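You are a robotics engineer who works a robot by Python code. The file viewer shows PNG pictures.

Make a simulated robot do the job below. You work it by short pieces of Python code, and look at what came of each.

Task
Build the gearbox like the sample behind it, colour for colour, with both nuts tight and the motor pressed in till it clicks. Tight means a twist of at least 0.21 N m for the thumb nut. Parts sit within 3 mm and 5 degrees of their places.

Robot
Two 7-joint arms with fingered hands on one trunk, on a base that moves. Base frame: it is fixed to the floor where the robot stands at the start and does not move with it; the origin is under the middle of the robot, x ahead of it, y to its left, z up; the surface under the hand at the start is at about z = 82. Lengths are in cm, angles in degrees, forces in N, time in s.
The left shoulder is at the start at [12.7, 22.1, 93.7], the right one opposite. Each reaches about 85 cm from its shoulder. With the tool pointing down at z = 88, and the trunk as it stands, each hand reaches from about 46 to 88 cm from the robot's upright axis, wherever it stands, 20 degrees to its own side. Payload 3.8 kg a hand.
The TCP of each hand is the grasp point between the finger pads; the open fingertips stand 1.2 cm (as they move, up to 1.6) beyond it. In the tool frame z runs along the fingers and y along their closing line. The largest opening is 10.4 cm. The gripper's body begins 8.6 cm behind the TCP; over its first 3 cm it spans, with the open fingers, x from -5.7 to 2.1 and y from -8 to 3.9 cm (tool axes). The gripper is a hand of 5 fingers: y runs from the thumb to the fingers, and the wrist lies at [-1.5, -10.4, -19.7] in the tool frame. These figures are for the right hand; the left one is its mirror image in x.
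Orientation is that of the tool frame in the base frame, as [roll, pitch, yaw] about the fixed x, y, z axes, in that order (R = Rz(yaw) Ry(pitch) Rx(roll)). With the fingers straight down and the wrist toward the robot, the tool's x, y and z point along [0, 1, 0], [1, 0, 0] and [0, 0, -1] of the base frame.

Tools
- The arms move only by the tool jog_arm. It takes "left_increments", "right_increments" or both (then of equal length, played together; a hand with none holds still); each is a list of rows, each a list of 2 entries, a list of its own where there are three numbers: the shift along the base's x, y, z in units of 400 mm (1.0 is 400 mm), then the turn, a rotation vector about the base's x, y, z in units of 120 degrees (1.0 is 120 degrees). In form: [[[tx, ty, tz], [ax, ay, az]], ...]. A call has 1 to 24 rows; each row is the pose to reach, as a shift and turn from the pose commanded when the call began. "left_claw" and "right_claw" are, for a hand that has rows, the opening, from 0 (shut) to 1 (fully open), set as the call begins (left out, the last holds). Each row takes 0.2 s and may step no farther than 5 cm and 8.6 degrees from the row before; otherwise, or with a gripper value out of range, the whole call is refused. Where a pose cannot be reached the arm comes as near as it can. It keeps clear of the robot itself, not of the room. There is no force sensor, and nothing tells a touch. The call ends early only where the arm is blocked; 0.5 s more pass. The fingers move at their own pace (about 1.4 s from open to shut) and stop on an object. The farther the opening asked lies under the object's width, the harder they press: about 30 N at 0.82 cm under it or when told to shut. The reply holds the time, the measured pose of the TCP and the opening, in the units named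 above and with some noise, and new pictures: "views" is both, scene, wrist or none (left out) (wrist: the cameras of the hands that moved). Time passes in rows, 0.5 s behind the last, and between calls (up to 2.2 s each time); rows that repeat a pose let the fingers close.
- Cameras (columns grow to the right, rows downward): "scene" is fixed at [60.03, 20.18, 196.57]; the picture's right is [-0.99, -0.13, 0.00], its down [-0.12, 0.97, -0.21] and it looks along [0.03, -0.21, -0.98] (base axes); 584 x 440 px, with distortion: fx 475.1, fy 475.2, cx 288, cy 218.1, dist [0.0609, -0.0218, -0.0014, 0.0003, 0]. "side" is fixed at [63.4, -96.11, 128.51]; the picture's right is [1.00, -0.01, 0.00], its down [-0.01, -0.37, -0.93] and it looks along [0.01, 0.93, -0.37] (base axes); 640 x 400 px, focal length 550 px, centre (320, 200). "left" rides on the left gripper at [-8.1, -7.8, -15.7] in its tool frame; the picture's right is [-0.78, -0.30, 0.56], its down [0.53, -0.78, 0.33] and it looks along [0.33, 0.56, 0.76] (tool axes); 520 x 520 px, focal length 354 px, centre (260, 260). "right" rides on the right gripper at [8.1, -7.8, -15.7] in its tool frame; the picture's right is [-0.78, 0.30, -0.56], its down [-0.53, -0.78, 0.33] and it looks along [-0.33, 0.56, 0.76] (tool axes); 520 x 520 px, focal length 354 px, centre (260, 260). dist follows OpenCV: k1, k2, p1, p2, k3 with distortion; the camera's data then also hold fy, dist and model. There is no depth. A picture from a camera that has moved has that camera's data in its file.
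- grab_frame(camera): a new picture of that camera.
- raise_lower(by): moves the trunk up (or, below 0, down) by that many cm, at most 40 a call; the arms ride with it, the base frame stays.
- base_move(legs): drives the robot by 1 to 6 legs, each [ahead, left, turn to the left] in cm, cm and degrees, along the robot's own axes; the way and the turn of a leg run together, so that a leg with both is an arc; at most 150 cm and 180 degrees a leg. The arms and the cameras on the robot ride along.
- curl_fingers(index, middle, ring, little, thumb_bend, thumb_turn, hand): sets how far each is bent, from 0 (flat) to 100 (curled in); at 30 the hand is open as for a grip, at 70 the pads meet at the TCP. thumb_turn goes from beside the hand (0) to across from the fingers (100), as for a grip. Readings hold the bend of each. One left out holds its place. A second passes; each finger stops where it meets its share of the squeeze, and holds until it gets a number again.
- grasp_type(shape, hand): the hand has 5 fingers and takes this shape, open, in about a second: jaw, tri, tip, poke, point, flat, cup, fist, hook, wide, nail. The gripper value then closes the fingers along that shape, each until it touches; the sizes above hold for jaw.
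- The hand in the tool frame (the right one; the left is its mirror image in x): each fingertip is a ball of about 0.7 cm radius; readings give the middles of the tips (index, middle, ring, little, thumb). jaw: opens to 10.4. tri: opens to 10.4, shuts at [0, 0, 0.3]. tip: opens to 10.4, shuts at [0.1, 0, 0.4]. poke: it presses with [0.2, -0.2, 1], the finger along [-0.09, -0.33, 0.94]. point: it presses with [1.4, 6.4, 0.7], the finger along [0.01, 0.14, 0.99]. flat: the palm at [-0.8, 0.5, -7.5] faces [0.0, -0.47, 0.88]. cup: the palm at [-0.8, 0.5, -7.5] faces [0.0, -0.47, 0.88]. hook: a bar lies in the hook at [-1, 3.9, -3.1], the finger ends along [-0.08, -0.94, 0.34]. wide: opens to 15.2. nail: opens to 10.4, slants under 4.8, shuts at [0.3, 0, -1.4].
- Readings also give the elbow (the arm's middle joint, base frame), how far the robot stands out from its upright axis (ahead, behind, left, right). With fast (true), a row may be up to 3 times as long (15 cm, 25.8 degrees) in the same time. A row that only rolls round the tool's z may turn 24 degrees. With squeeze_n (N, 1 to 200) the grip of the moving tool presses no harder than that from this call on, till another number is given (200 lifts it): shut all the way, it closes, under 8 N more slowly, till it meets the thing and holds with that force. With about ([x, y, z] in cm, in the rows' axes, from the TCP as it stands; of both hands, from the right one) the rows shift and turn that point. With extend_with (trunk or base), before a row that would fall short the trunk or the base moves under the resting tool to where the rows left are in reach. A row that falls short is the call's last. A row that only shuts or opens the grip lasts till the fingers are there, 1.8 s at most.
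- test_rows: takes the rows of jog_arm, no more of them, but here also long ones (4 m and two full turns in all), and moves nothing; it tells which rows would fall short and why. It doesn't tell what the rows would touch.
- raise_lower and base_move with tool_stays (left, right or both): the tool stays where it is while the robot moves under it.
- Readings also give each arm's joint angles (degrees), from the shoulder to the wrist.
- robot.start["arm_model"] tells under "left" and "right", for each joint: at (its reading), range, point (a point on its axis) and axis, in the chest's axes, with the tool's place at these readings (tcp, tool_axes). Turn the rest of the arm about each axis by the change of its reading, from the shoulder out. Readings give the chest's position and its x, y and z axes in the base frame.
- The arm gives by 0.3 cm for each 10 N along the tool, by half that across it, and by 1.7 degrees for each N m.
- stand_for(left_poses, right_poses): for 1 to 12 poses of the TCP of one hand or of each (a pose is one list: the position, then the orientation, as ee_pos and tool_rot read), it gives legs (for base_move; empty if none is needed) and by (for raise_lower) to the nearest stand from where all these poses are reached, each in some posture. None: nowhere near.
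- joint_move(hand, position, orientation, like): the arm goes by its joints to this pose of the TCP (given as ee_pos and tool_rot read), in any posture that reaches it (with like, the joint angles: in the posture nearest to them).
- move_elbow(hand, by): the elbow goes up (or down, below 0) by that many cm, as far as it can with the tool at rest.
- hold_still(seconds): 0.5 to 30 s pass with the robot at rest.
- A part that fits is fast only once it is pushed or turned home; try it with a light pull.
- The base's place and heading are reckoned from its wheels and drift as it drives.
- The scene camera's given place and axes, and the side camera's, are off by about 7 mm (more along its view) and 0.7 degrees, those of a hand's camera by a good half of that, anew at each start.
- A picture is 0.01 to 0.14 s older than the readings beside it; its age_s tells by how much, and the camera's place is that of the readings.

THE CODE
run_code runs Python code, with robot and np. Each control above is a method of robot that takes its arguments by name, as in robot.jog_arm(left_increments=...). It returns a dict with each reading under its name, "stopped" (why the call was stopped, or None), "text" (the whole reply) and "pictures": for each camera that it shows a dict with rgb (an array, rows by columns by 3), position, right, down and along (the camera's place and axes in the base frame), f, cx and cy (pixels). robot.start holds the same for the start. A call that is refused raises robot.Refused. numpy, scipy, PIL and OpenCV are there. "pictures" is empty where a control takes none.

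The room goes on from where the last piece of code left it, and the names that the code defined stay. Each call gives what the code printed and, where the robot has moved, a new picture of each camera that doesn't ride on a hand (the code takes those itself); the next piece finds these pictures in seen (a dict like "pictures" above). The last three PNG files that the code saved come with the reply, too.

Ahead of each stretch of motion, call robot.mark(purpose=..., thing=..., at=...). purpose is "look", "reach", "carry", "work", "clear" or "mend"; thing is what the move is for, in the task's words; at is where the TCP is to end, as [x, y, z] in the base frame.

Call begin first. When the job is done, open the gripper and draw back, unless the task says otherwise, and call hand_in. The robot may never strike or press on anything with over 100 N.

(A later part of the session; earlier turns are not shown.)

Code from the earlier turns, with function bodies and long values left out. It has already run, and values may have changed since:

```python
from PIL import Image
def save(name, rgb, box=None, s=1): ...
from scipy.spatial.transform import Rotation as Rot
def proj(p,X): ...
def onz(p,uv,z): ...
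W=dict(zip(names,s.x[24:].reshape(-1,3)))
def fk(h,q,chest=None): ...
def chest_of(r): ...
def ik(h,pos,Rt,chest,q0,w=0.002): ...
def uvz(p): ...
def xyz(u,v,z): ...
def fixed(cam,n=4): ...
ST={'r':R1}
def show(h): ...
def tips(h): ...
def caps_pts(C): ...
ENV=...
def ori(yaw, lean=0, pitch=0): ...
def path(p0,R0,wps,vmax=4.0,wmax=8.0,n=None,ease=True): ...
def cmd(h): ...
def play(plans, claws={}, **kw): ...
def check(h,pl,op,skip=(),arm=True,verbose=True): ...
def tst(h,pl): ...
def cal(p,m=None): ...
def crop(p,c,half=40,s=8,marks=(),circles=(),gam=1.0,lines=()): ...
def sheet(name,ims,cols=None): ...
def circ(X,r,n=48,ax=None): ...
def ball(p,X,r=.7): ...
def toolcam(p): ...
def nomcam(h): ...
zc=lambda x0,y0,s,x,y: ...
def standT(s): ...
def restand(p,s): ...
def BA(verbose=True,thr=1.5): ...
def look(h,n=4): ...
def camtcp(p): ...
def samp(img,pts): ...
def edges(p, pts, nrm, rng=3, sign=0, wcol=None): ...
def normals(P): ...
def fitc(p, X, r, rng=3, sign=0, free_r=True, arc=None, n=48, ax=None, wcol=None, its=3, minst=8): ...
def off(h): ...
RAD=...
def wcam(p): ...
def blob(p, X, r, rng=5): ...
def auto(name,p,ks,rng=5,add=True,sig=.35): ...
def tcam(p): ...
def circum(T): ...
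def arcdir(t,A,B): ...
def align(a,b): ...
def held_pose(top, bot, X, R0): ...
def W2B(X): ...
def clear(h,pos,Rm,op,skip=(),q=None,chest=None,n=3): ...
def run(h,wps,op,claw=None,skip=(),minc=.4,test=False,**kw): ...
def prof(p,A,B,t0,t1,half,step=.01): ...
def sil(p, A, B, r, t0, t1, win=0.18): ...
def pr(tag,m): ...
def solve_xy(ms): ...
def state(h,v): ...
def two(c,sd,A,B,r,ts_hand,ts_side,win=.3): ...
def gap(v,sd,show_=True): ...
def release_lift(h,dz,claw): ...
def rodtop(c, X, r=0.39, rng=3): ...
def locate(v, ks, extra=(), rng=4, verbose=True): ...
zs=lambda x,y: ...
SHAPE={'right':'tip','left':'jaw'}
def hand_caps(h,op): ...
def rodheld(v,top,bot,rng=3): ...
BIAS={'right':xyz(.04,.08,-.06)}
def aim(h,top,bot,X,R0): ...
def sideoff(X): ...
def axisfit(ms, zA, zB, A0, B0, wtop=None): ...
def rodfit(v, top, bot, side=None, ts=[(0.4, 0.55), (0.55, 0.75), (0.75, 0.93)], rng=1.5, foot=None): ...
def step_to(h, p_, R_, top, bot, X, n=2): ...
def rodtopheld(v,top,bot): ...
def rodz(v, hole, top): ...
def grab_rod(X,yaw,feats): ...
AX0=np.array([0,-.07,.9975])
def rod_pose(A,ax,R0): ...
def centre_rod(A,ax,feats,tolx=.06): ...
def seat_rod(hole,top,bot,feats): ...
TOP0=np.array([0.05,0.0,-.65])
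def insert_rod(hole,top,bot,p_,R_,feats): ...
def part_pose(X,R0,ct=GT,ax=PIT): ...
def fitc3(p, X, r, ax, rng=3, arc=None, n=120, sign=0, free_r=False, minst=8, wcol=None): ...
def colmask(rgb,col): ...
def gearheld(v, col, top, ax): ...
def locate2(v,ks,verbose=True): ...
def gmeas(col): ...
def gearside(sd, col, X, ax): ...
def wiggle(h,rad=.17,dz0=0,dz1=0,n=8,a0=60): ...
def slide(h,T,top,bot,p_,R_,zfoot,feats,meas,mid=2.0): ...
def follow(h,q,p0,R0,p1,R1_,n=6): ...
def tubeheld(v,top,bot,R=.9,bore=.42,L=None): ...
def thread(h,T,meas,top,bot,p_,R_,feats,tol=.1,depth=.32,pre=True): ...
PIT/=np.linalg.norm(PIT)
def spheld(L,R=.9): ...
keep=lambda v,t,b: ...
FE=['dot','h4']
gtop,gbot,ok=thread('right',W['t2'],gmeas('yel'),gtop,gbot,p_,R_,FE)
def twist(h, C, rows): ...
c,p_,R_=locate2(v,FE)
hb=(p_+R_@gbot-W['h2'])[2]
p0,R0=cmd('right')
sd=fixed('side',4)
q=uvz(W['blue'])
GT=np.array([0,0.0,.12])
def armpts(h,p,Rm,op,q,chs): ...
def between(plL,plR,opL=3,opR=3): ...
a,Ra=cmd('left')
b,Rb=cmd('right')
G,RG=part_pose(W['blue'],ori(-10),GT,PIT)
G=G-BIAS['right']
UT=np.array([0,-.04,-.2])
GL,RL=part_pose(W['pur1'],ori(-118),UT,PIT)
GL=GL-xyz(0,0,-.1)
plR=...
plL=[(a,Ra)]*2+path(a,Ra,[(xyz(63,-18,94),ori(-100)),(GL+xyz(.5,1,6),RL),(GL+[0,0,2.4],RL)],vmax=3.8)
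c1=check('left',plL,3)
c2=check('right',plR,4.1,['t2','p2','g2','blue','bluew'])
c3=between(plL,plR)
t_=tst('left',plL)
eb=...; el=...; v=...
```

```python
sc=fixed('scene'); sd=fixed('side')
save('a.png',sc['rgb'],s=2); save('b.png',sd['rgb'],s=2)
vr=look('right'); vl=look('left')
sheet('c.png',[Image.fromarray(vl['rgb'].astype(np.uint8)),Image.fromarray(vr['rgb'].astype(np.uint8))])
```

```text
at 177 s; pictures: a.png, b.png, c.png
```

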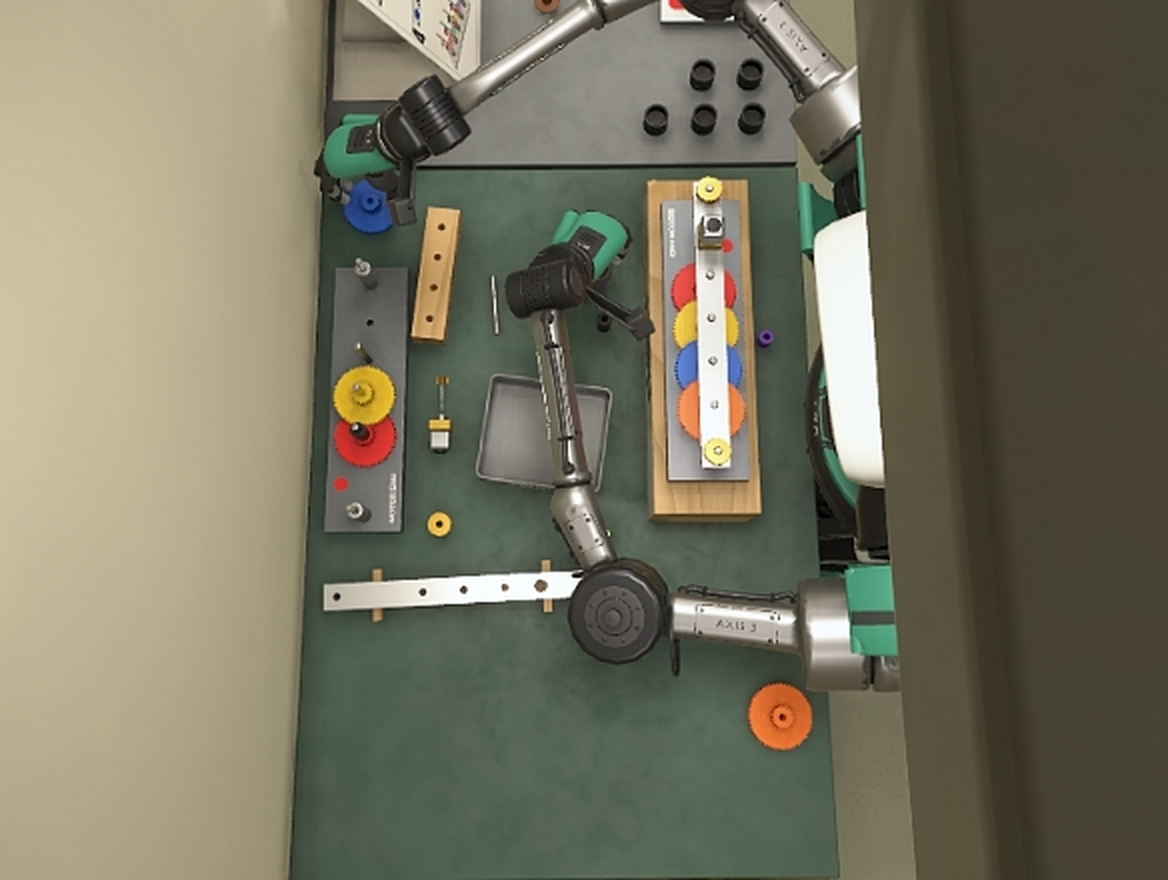

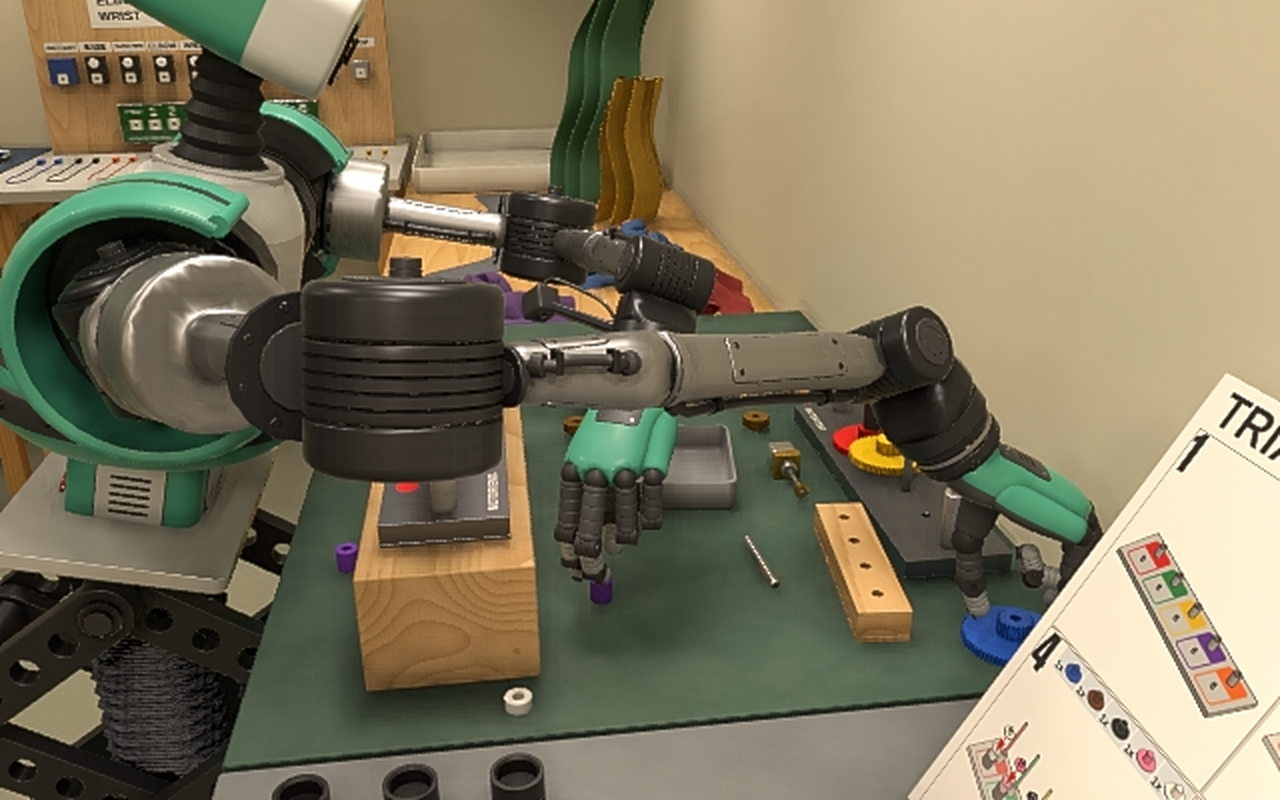

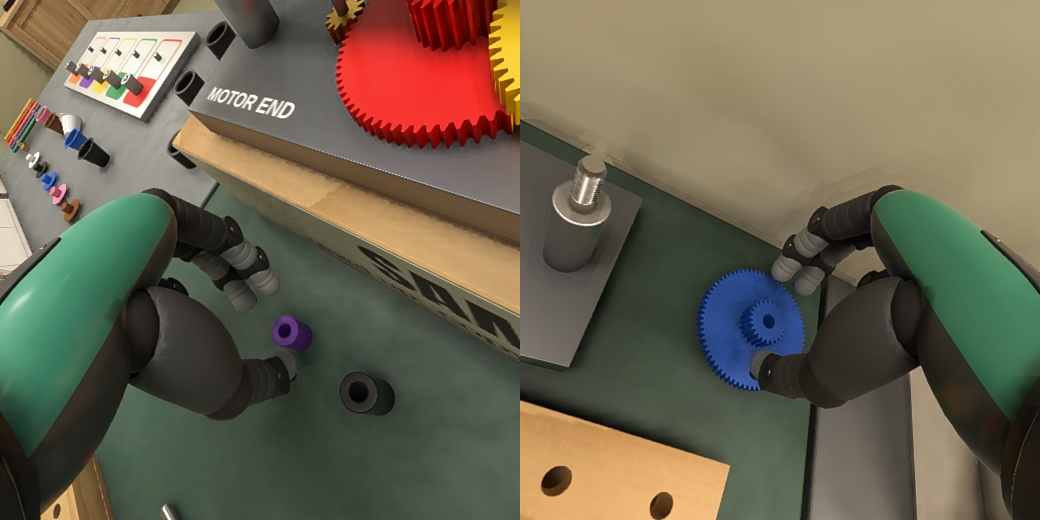

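```python
pr_=G+RG@eb*[1,1,0]+[0,0,.05]; pl_=GL+RL@(el*[1,.7,0])+[0,0,.05]
robot.mark(purpose='reach',thing='blue gear and purple spacer',at=pr_.tolist())
plR=path(*cmd('right'),[(pr_,RG)],n=3); plL=path(*cmd('left'),[(pl_,RL)],n=3)
check('left',plL,2.9,skip=('pur1',)); check('right',plR,4,skip=('blue','bluew'))
play({'left':plL,'right':plR})
vr=look('right'); vl=look('left')
t=tcam(vr); f=fitc(t,blob(t,np.array([0,0,.12]),.41,5),.41,sign=1,rng=1.5,minst=3); print('gear',f['X'],f['r'])
i1=crop(t,f['uv'],60,5,[f['uv']],[f['pts']],.7)
t=tcam(vl); f=fitc(t,blob(t,UT,.43,5),.43,sign=1,rng=1.5,minst=3); print('spacer',f['X'],f['r'])
i2=crop(t,f['uv'],60,5,[f['uv']],[f['pts']],.7)
sheet('a.png',[i2,i1]); show('left'); show('right')
```

```text
rows 3 ik err 0.0 q end [ 91.   1. -82.  84. 100. -65. -40.] worst [(0.67, 'table', 'middle', 2), (1.18, 'table', 'middle', 1), (1.92, 'block', 'index', 0)]
rows 3 ik err 0.0 q end [ 121.   56. -117.   89. -112.   50. -126.] worst [(1.12, 'table', 'thumb', 2), (1.47, 'table', 'thumb', 1), (1.56, 'wall', 'middle', 0)]
gear [ 0.1  -0.11  0.12] 0.4118525141688891
spacer [-0.13 -0.12 -0.2 ] 0.41454274365208715
left t 178.0 uvz [ 57.98 -30.33  83.59] rot [177.9, -0.1, -20.5] open 2.93 elbow uvz [ 57.17  11.   100.33] q [91.6, 0.8, -82.7, 84.3, 101.1, -64.5, -40.4]
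right t 178.0 uvz [ 87.21 -40.76  84.12] rot [178.0, 0.0, 87.4] open 4.03 elbow uvz [ 46.75 -53.67 110.52] q [121.0, 56.0, -117.8, 88.9, -111.9, 49.5, -125.2]
at 178 s; pictures: scene, side, a.png
```

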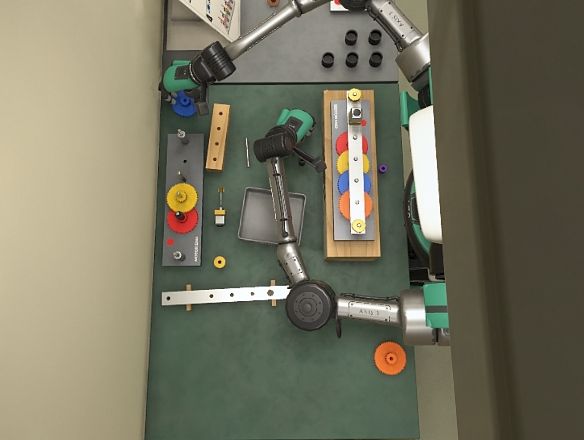

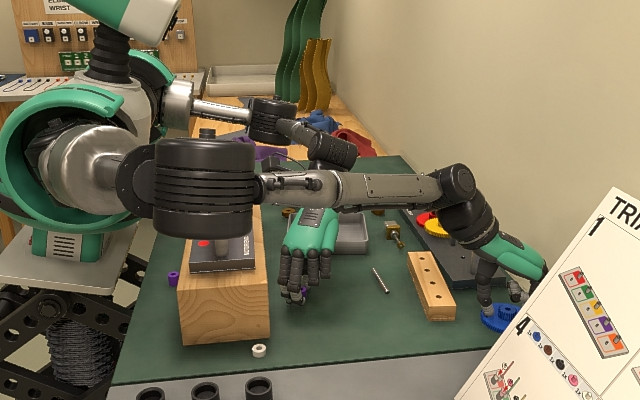

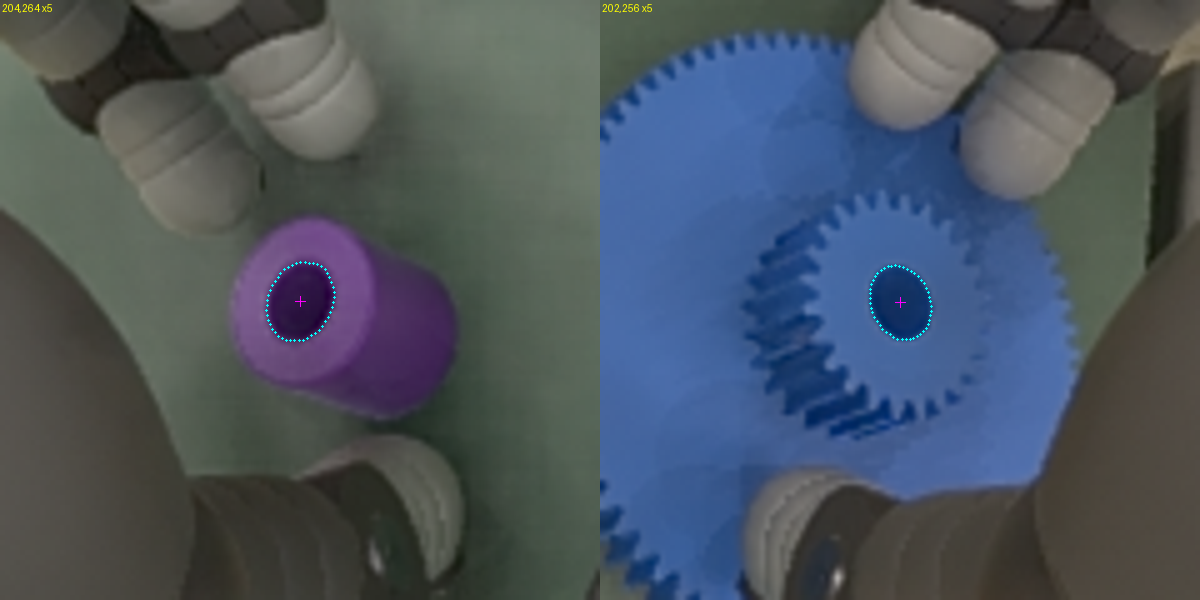

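```python
play({'left':[cmd('left')],'right':[cmd('right')]},{'left':0,'right':0},squeeze_n=13)
show('left'); show('right'); tips('left'); tips('right')
vr=look('right'); vl=look('left')
topR,axR,i1=gearheld(vr,'blue',np.array([0,0,.12]),PIT/np.linalg.norm(PIT))
topL,botL,i2=spheld(1.8)(vl,UT.copy(),UT+PIT*1.8)
sheet('a.png',[i2,i1])
```

```text
left t 179.9 uvz [ 58.09 -30.21  83.66] rot [177.9, -0.1, -20.5] open 0.72 elbow uvz [ 57.17  11.   100.33] q [91.7, 0.8, -82.7, 84.3, 101.1, -64.5, -40.3]
right t 179.9 uvz [ 87.2  -40.72  84.05] rot [177.9, -0.1, 87.5] open 1.77 elbow uvz [ 46.91 -53.55 110.18] q [121.0, 56.1, -117.8, 89.1, -112.0, 49.5, -125.1]
[[-0.96, 1.0, 0.48], [0.92, 1.07, 0.29], [2.45, -0.72, -6.2], [3.56, -0.78, -6.84], [0.12, -1.27, 0.26]] [66.0, 68.0, 99.0, 100.0, 67.0, 100.0]
[[0.9, 1.55, 0.4], [-0.95, 1.4, 0.29], [-2.47, -0.66, -6.12], [-3.56, -0.7, -6.85], [0.18, -1.59, 0.2]] [64.0, 65.0, 99.0, 100.0, 63.0, 100.0]
hub [-0.01  0.15  0.12] tilt [ 1.52 -2.96] edge [-1.04  1.04] n 120 bore r 0.42
top [-0.17  0.03 -0.2 ] foot [-0.13 -0.04  1.6 ] tilt [ 1.35 -2.06] rms 0.13 0.14 15
at 180 s; pictures: scene, side, a.png
```

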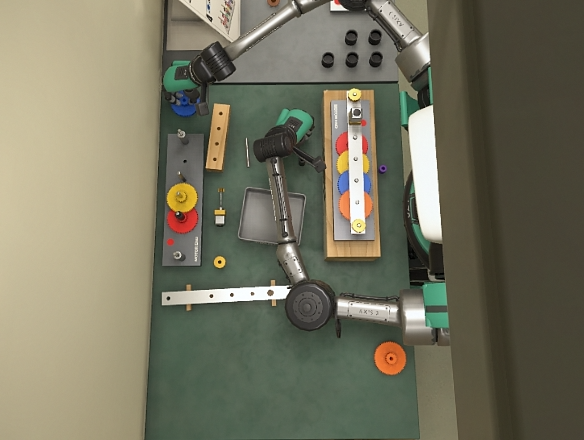

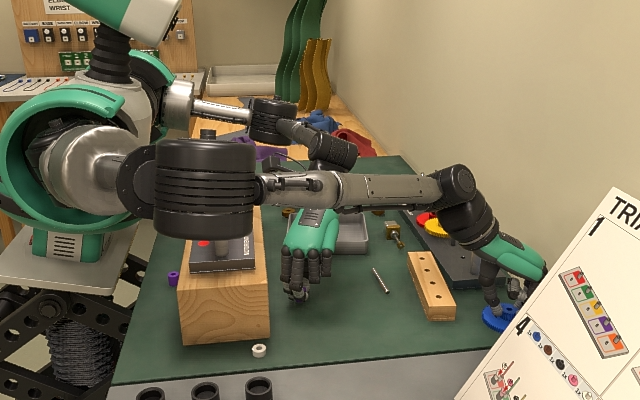

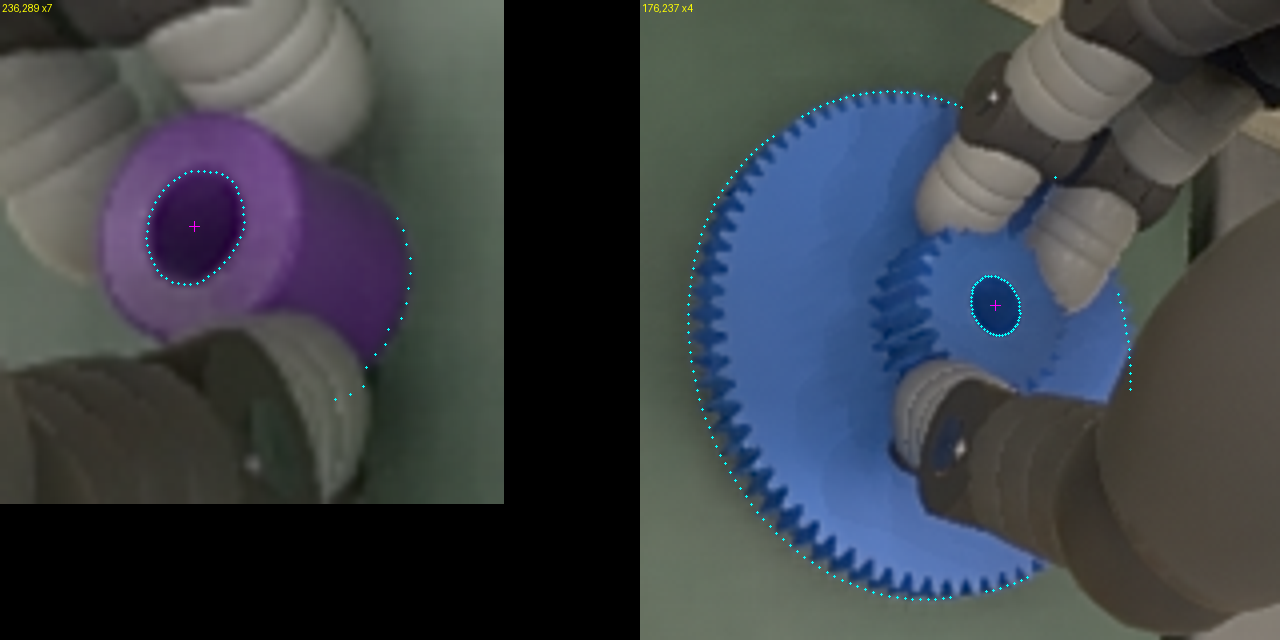

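```python
for k in ['pur1','blue','bluew']: ENV.pop(k,None)
T3=W['t3']
pT,RT=aim('left',topL,botL,T3+[0,0,.9],ori(-22))
p0,R0=cmd('left')
plL=path(p0,R0,[(p0+[0,0,2.2],R0),(xyz(62,-29,90.5),ori(-105)),(xyz(78,-22,94.5),ori(-48)),(pT+[0,0,.8],RT),(pT,RT)],vmax=4)
p0,R0=cmd('right')
plR=path(p0,R0,[(p0+[0,0,1.5],R0),(xyz(86.5,-42,91.5),R0)],vmax=1.5)
check('left',plL,1.2); check('right',plR,2); between(plL,plR)
pS,RS_=aim('left',topL,botL,np.r_[T3[:2],84.75],ori(-22)); print(uvz(pS),clear('left',pS,RS_,1.2,skip=('t3',)),clear('left',pS,RS_,2.8,skip=('t3',)))
between([plL[-1],(pS,RS_)],[plR[-1]])
tst('left',plL); print(len(plL),len(plR))
```

```text
rows 17 ik err 0.0 q end [110.   5. -90.  64.  71. -62.  43.] worst [(1.77, 't3', 'middle', 16), (2.03, 'block', 'index', 0), (2.27, 'wall', 'middle', 15)]
rows 6 ik err 0.0 q end [ 128.   59. -115.   90. -105.   57. -133.] worst [(1.94, 'wall', 'middle', 0), (1.96, 'wall', 'middle', 1), (2.09, 'wall', 'middle', 2)]
between arms (4.6, 'cam', 'cam', 16)
[ 86.79 -19.55  86.45] [(0.25, 'g2', 'thumb'), (0.39, 't2', 'little'), (1.38, 'plate', 'middle')] [(0.24, 'g2', 'thumb'), (0.39, 't2', 'little'), (1.41, 'plate', 'middle')]
between arms (4.6, 'cam', 'cam', 0)
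every row is in reach
17 6
at 180 s; pictures: scene, side
```

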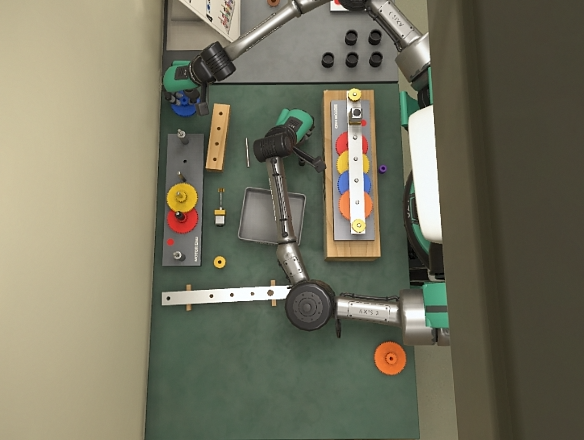

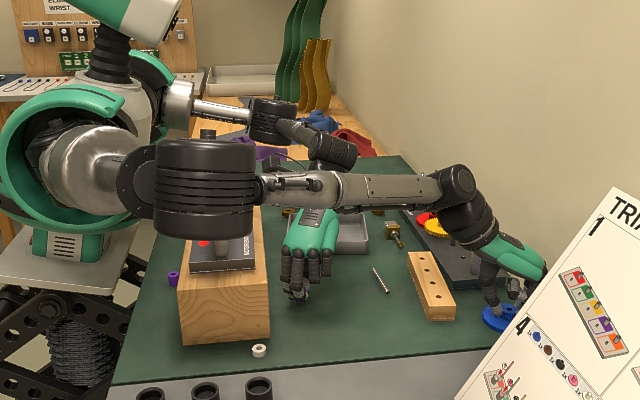

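```python
robot.mark(purpose='carry',thing='purple spacer',at=pT.tolist())
p0,R0=cmd('right'); plR=path(p0,R0,[(p0+[0,0,1.5],R0),(xyz(86.5,-42,92.5),R0)],n=12)
play({'left':plL,'right':plR}); show('left'); show('right')
v=look('left'); c,p_,R_=locate2(v,['h4','t3','studB','t2'])
topL,botL,im=spheld(1.8)(v,topL,botL); print('foot',uvz(p_+R_@botL-T3))
sheet('a.png',[Image.fromarray(v['rgb'].astype(np.uint8)),im])
```

```text
left t 183.9 uvz [ 86.95 -19.68  92.68] rot [177.8, 1.6, 75.3] open 0.48 elbow uvz [ 57.77  12.74 109.49] q [111.2, 4.6, -90.2, 63.0, 72.3, -61.7, 42.1]
right t 183.9 uvz [ 86.67 -42.17  92.4 ] rot [177.9, -0.1, 87.4] open 1.43 elbow uvz [ 44.98 -54.41 112.48] q [128.8, 59.2, -113.5, 89.7, -104.6, 58.5, -133.8]
skip t3 0.49 [-0.14  0.04  0.  ]
skip studB 0.32 [-0.06  0.05  0.  ]
skip t2 0.38 [-0.38  0.15  0.  ]
located [ 86.94 -19.48  92.73] true-cmd [0.14 0.06 0.14] rot [-0.18 -0.3  -0.31] res 0.02
top [-0.22  0.22 -0.2 ] foot [-0.17  0.08  1.59] tilt [ 1.53 -4.32] rms 0.62 0.44 13
foot [ 0.12 -0.07  1.15]
at 184 s; pictures: scene, side, a.png
```

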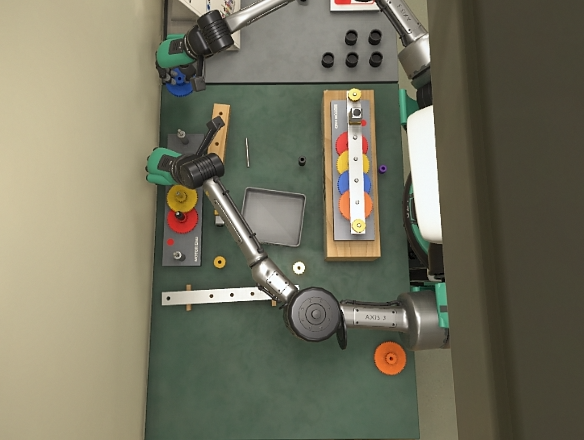

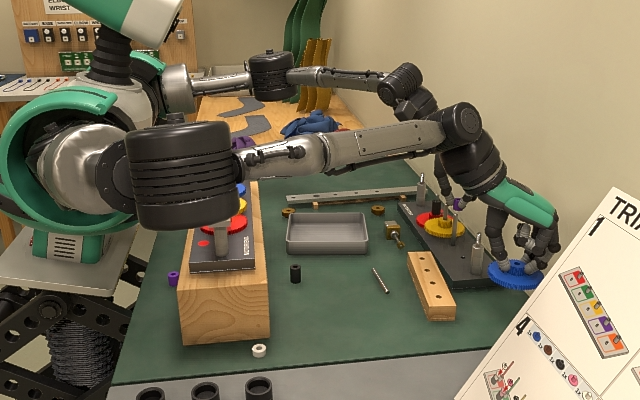

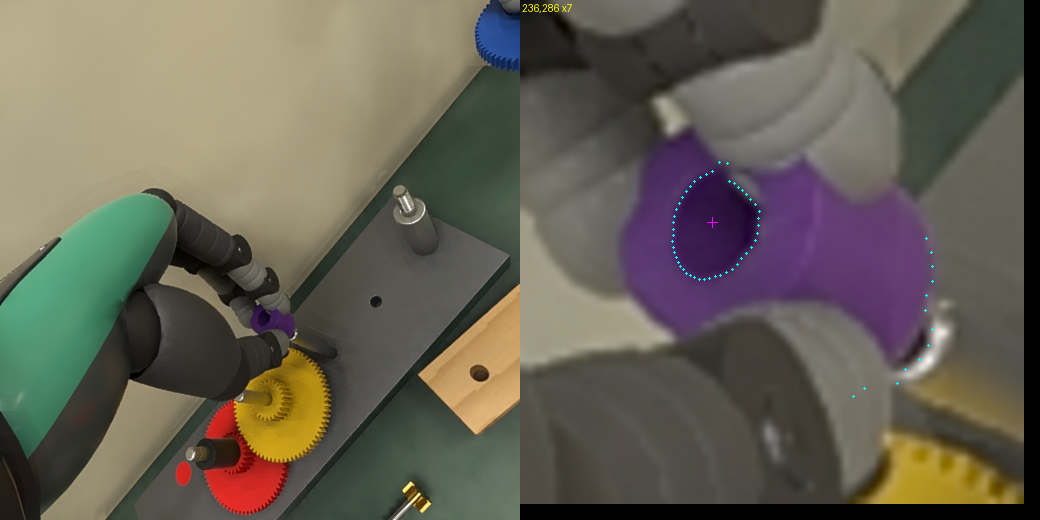

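```python
tips('left'); tips('right')
v=look('left',8); t=tcam(v)
c0=proj(t,topL)[0]
cands=[]
i1=crop(t,c0+[5,3],36,10,[],[],.6)
i2=crop(t,c0+[5,3],36,10,[],[proj(t,circ(topL,.9,36)),proj(t,circ(botL,.9,36)),proj(t,circ(topL,.42,24))],.6)
sheet('a.png',[i1,i2])
sd=fixed('side',8); P=proj(sd,p_)[0]; sheet('b.png',[crop(sd,P,30,12,[],[],.7)])
```

```text
[[-0.99, 0.74, 0.36], [0.81, 0.97, 0.37], [2.51, -0.39, -6.64], [3.75, -0.51, -7.02], [-0.05, -1.13, 0.27]] [69.0, 68.0, 100.0, 100.0, 67.0, 100.0]
[[1.01, 1.42, 0.43], [-0.98, 1.49, 0.33], [-2.52, -0.52, -6.54], [-3.68, -0.59, -7.12], [-0.13, -1.5, 0.37]] [64.0, 64.0, 100.0, 100.0, 64.0, 100.0]
at 184 s; pictures: a.png, b.png
```

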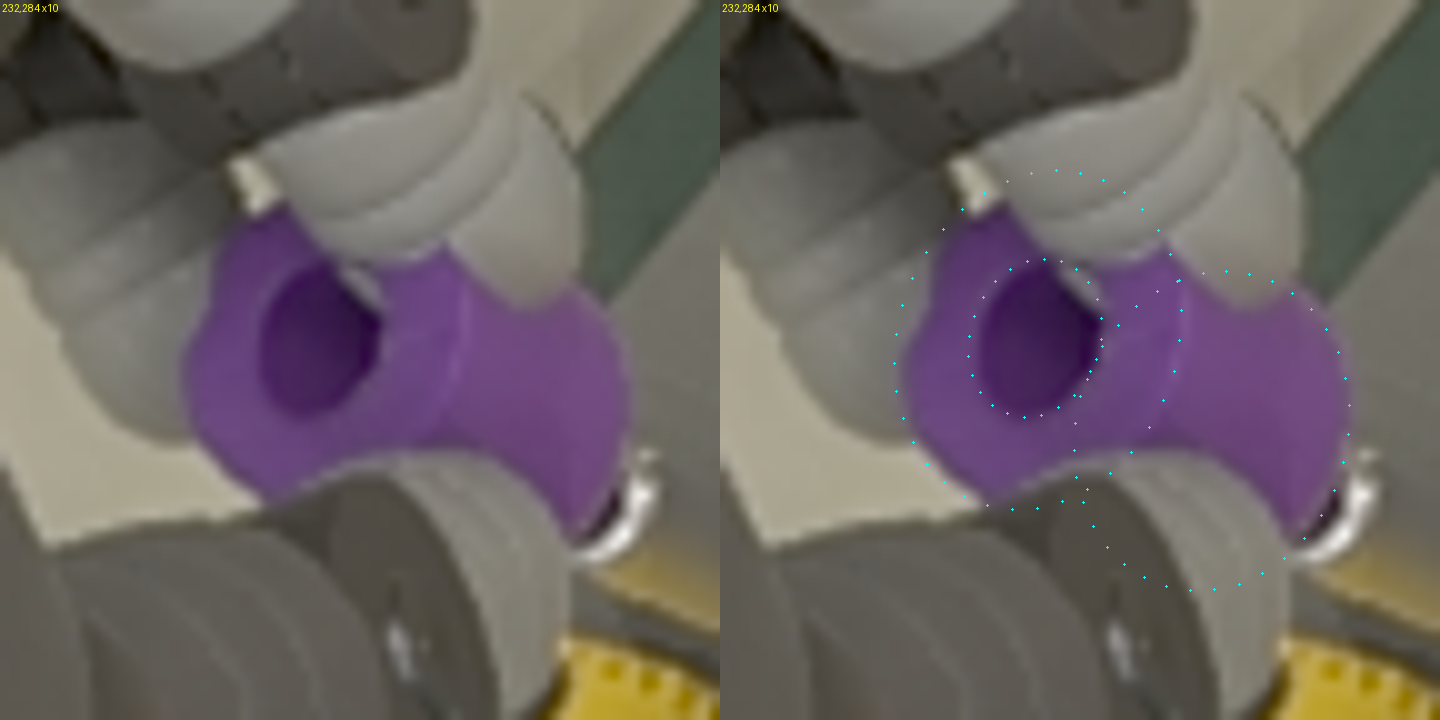

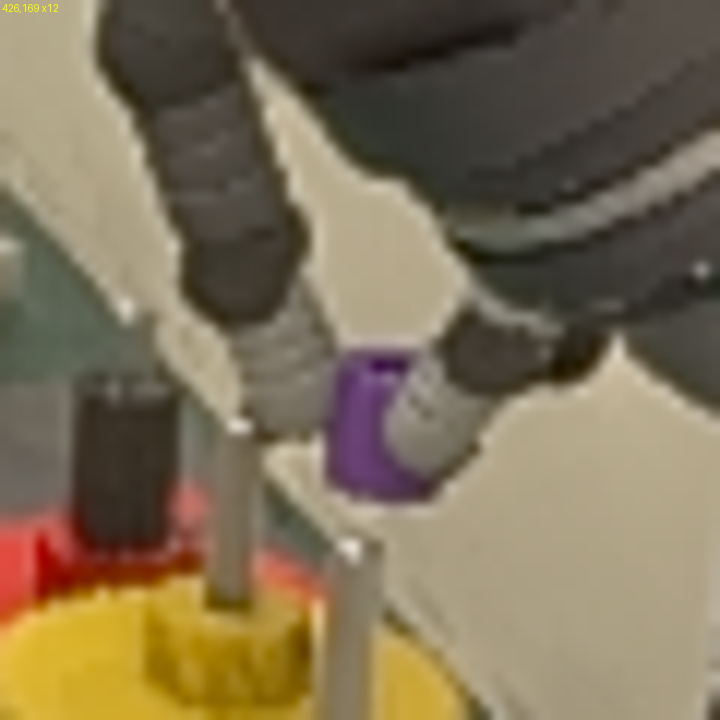

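```python
tg=step_to('left',p_,R_,topL,botL,T3+[0,0,.3]); play({'left':path(*cmd('left'),[tg],n=3)},{'left':0},squeeze_n=7); show('left'); tips('left')
v=look('left',6); c,p_,R_=locate2(v,['h4','studB','dot'])
topL,botL,im=spheld(1.8)(v,topL,botL); print('foot',uvz(p_+R_@botL-T3))
t=tcam(v); i2=crop(t,proj(t,topL)[0]+[10,8],36,9,[proj(c,T3)[0]],[proj(t,circ(topL,.9,36)),proj(t,circ(botL,.9,36)),proj(t,circ(topL,.42,24))],.6)
sd=fixed('side',8); P=proj(sd,p_)[0]
sheet('a.png',[i2,crop(sd,P+[0,5],27,12,[],[],.7)])
```

```text
left t 185.0 uvz [ 86.8  -19.53  91.77] rot [176.0, 1.3, 75.6] open 0.53 elbow uvz [ 58.08  13.76 109.34] q [110.6, 6.3, -91.3, 66.6, 69.2, -60.2, 45.7]
[[-0.9, 0.83, 0.5], [1.04, 1.0, 0.29], [2.51, -0.39, -6.64], [3.75, -0.51, -7.02], [-0.08, -1.17, 0.33]] [68.0, 68.0, 100.0, 100.0, 67.0, 100.0]
skip studB 0.34 [-0.04 -0.01  0.  ]
located [ 86.82 -19.37  91.73] true-cmd [0.19 0.08 0.  ] rot [ 0.26 -0.15  0.13] res 0.03
top [-0.22  0.18 -0.2 ] foot [-0.12  0.07  1.59] tilt [ 3.09 -3.59] rms 0.39 0.16 13
foot [0.05 0.08 0.16]
at 185 s; pictures: scene, side, a.png
```

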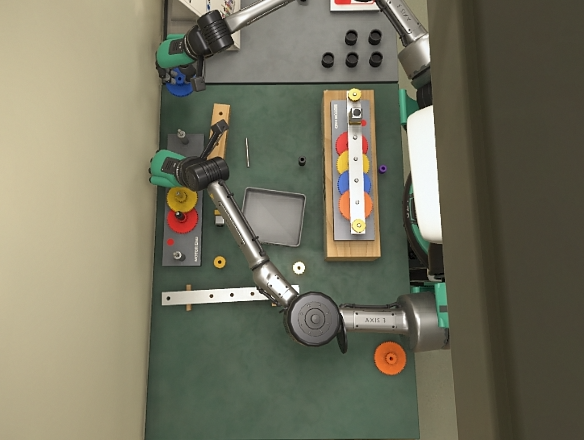

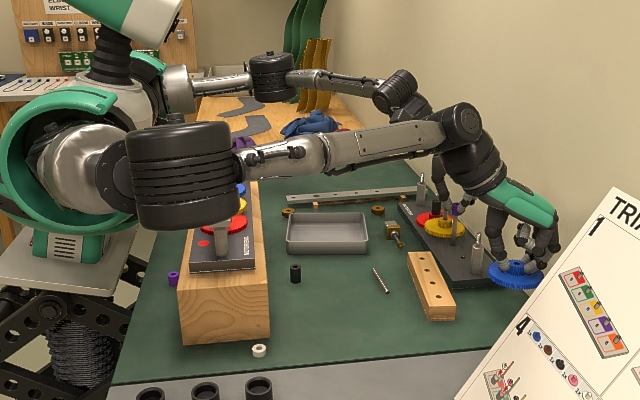

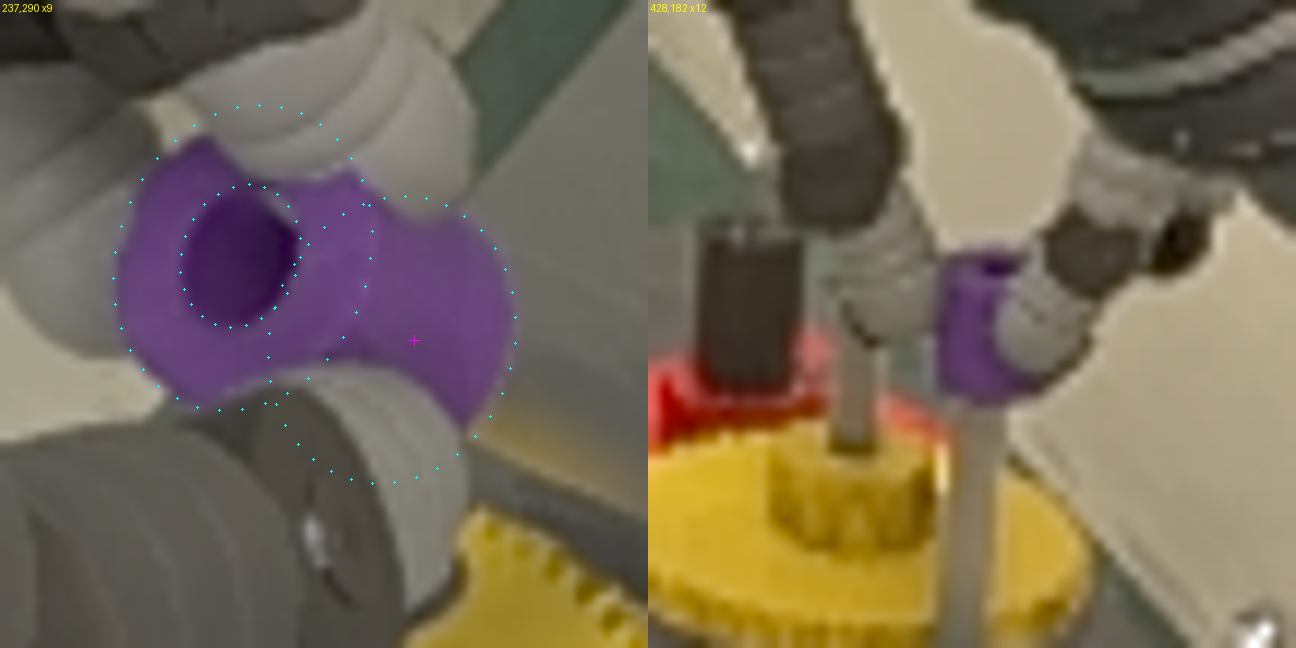

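```python
FE=['h4','dot']
topL,botL,ok=thread('left',T3,spheld(1.8),topL,botL,p_,R_,FE,pre=False); print(ok)
```

```text
foot [0.05 0.08 0.16]
located [ 86.71 -19.37  91.59] true-cmd [0.12 0.12 0.34] rot [ 0.13 -0.16  0.08] res 0.04
top [-0.08  0.26 -0.2 ] foot [-0.02  0.13  1.59] tilt [ 1.86 -4.24] rms 0.41 0.24 13
foot [0.05 0.16 0.02]
wiggle
located [ 86.74 -19.35  91.56] true-cmd [0.15 0.14 0.31] rot [ 0.11 -0.18  0.08] res 0.04
top [-0.09  0.25 -0.2 ] foot [-0.1   0.24  1.6 ] tilt [-0.27 -0.52] rms 0.44 0.33 13
foot [ 0.14  0.05 -0.  ]
False
at 189 s; pictures: scene, side, a.png
```

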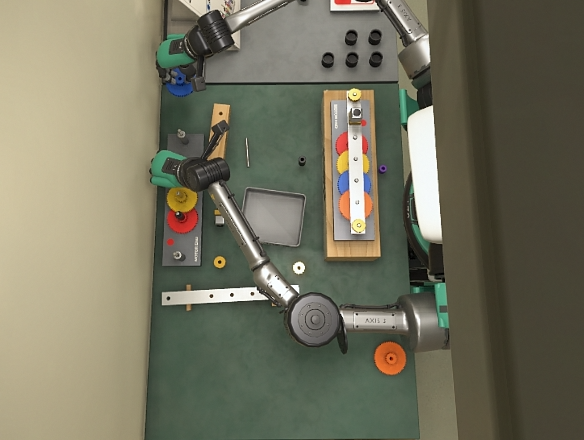

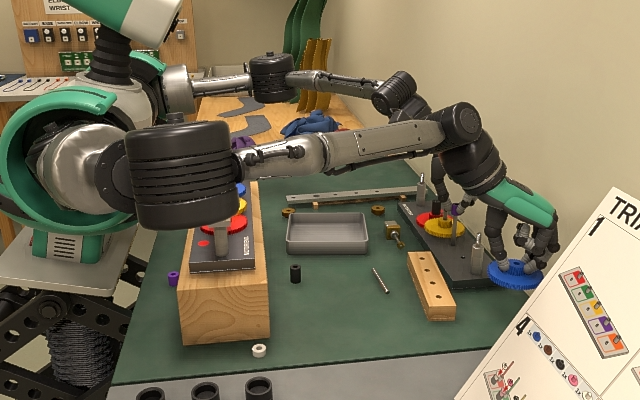

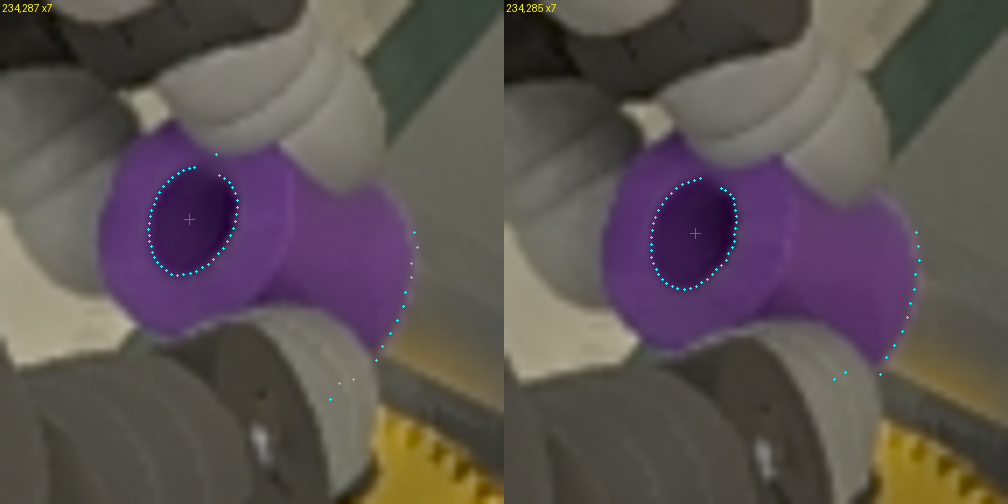

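```python
sd=fixed('side',12); P=proj(sd,T3)[0]
v=look('left',8); c,p_,R_=locate2(v,FE); t=tcam(v)
vr=look('right',8); cr=wcam(vr)
print(proj(cr,T3))
m=sil(c,T3,W['h3'],.39,.3,.8,.2); print('shaft sil',m['d'],m['r'],uvz(m['n']))
m2=sil(c,T3,W['h3'],.39,.15,.4,.2); print('shaft sil',m2['d'],m2['r'])
sheet('a.png',[crop(sd,P+[0,-2],18,18,[P],[],.7),crop(c,proj(c,T3)[0]+[5,0],54,6,[proj(c,T3)[0]],[m['pts'],proj(c,circ(W['h3'],.39,20))],.6)])
save('b.png',vr['rgb'])
np.set_printoptions(linewidth=200)
x0,y0=int(P[0]),int(P[1])
print(x0,y0,P)
for y in range(y0-10,y0+10,2): print(y,np.round(sd['rgb'][y,x0-9:x0+10,1]).astype(int))
```

```text
located [ 86.74 -19.35  91.56] true-cmd [0.15 0.14 0.31] rot [ 0.12 -0.18  0.08] res 0.04
[[-311.44  107.17]]
shaft sil -0.01300933882893443 0.39303065871055043 [ 0.29 -0.96 -0.  ]
shaft sil -0.009720827670485044 0.39673960037884076
455 213 [455.06 213.46]
203 [ 77  75  84  90  69  68 102  52  46  39  40  48  49  64  89  31  31  34  33]
205 [ 82  79  71  83  82  66  27  46  44  49  42  43 105  98 112  37  27  33  34]
207 [ 81  82  81  78  69  50  24  31  34  28  29  89  78 102  94  89  80  46  27]
209 [ 74  73  72  73  62  43  26  31  31  28  70  90  96 101  76  79  77  61  62]
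211 [31 76 73 71 78 40 31 32 31 27 44 74 74 77 77 78 73 45 89]
213 [ 67  87  70  75  85  45  31  32  33  32  23  28  58  60  55  35  68 133 137]
215 [ 63  99  78  62  66  74  87  67  37  42  38  49  69  96 109 139 135 132 130]
217 [ 58  86  94  77  64  58  74  62  69  72  75 117 148 130 126 132 129 129 130]
219 [ 48  92 117 121 115  98 145  69  74  80  85  81 102 152 118 112 124 131 129]
221 [110 112 117 119  65  64 189  82  77  82  88 153 106  59  92 135 125 122 134]
at 189 s; pictures: a.png, b.png
```

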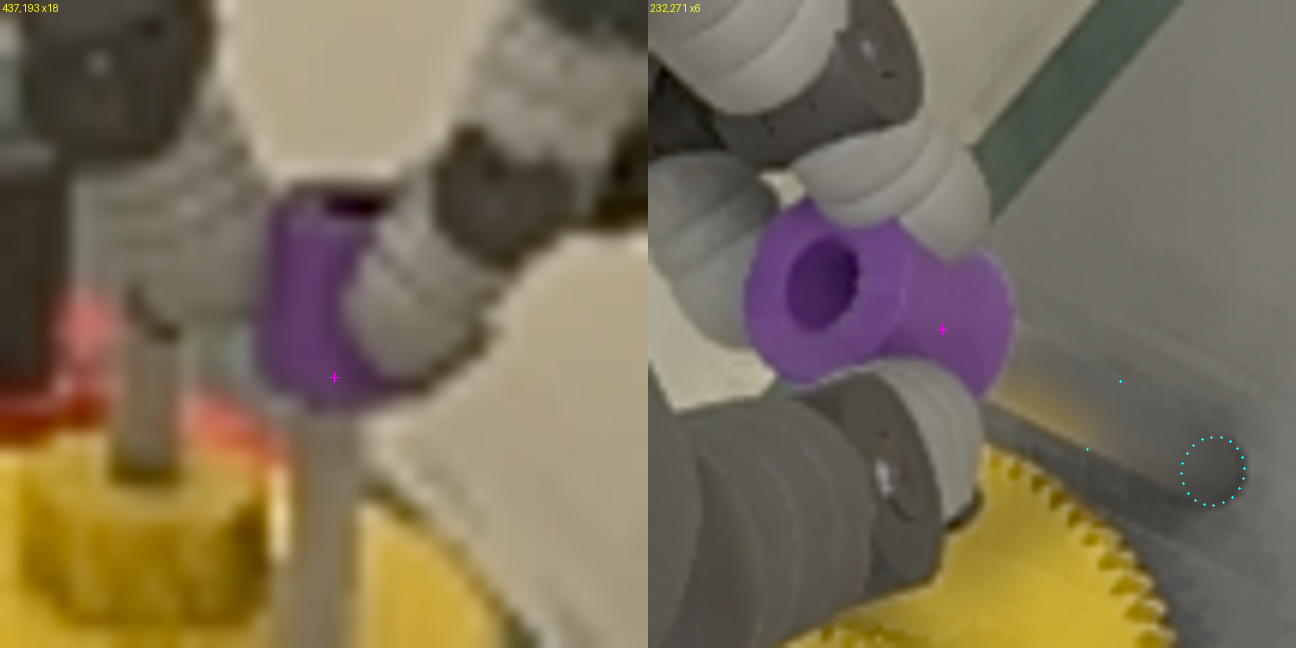

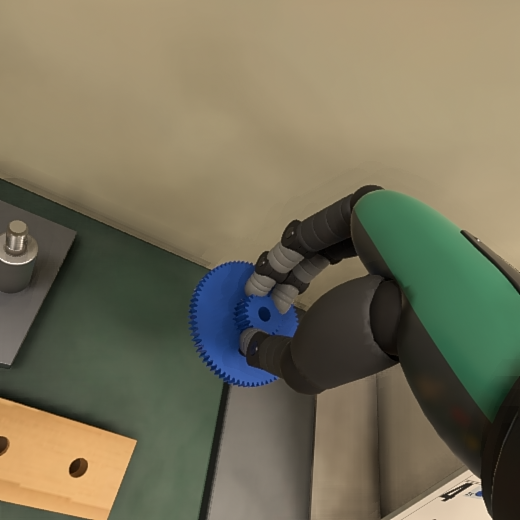

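```python
p0,R0=cmd('left')
robot.mark(purpose='carry',thing='purple spacer',at=(p0+[0,0,-4.5]).tolist())
play({'left':[(p0+xyz(-.05,-.03,.3),R0),(p0+xyz(-.17,-.1,.42),R0)]})
def spview(h,T,top,bot,L,feats):
    v=look(h,6); c,p_,R_=locate2(v,feats); t=tcam(v); top,bot,im=spheld(L)(v,top,bot); print('foot',uvz(p_+R_@bot-T))
    sd=fixed('side',8); P=proj(sd,T)[0]
    sheet('a.png',[crop(sd,P+[0,-2],18,18,[P],[proj(sd,circ(T+[0,0,.1],.9,16))],.7),crop(c,proj(c,T)[0]+[-5,0],36,9,[proj(c,T)[0]],[proj(c,circ(T+[0,0,.1],.9,40))],.6)])
    return top,bot,p_,R_
topL,botL,p_,R_=spview('left',T3,topL,botL,1.8,FE)
```

```text
located [ 86.53 -19.51  91.69] true-cmd [0.1  0.08 0.02] rot [ 0.25 -0.13  0.07] res 0.02
top [-0.15  0.2  -0.2 ] foot [-0.1   0.14  1.6 ] tilt [ 1.45 -1.86] rms 0.34 0.3 13
foot [-0.16 -0.06  0.12]
at 189 s; pictures: scene, side, a.png
```

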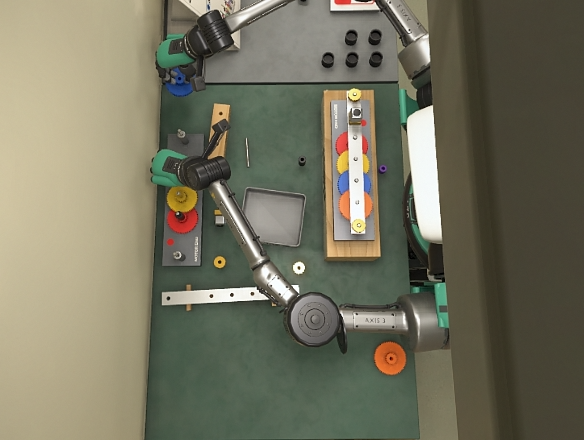

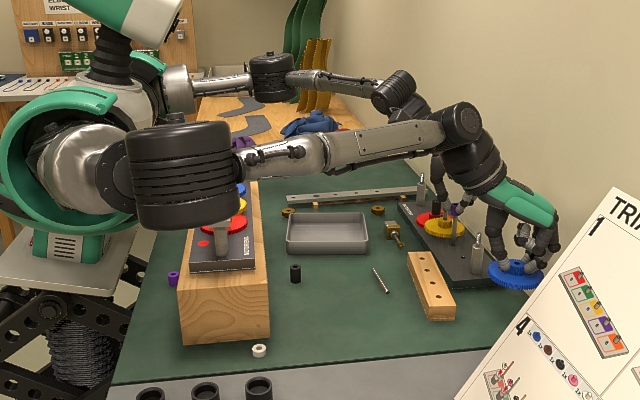

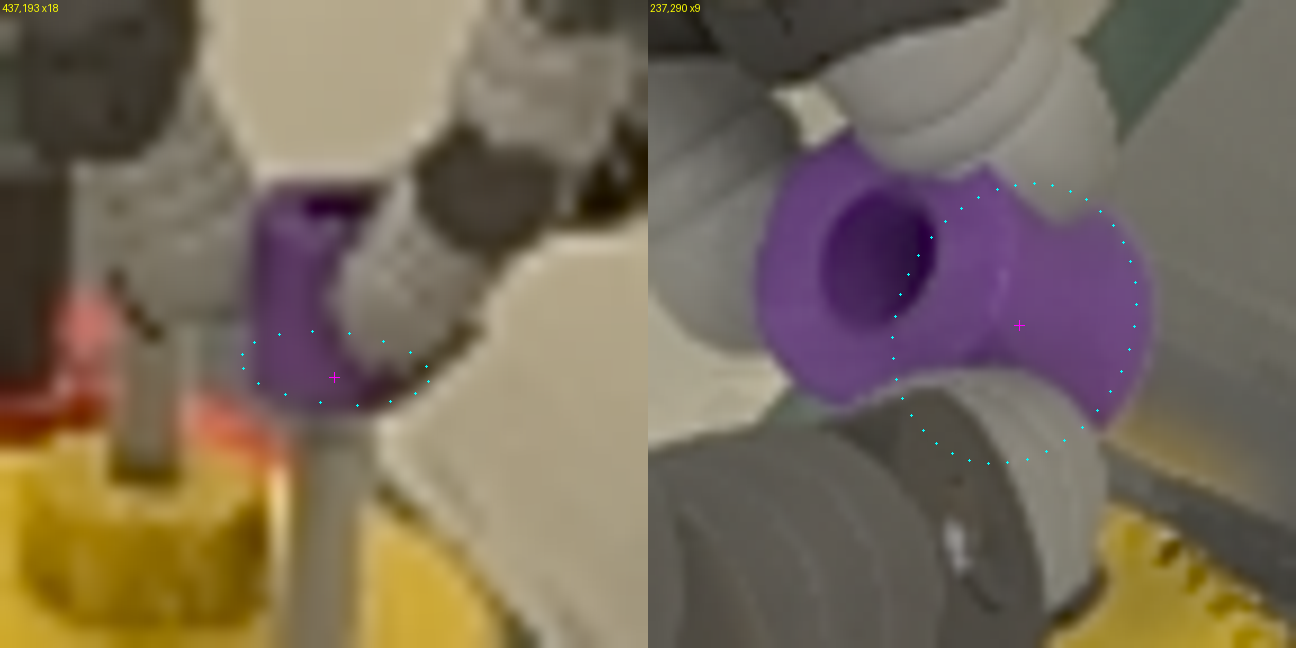

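```python
p0,R0=cmd('left')
play({'left':[(p0+xyz(.04,.02,-z),R0) for z in [.1,.2,.32,.45,.55]]})
topL,botL,p_,R_=spview('left',T3,topL,botL,1.8,FE)
```

```text
located [ 86.62 -19.44  91.12] true-cmd [0.15 0.13 0.  ] rot [ 0.21 -0.09  0.1 ] res 0.03
top [-0.19  0.2  -0.2 ] foot [-0.1   0.12  1.6 ] tilt [ 2.86 -2.68] rms 0.39 0.45 13
foot [-0.09  0.02 -0.45]
at 191 s; pictures: scene, side, a.png
```

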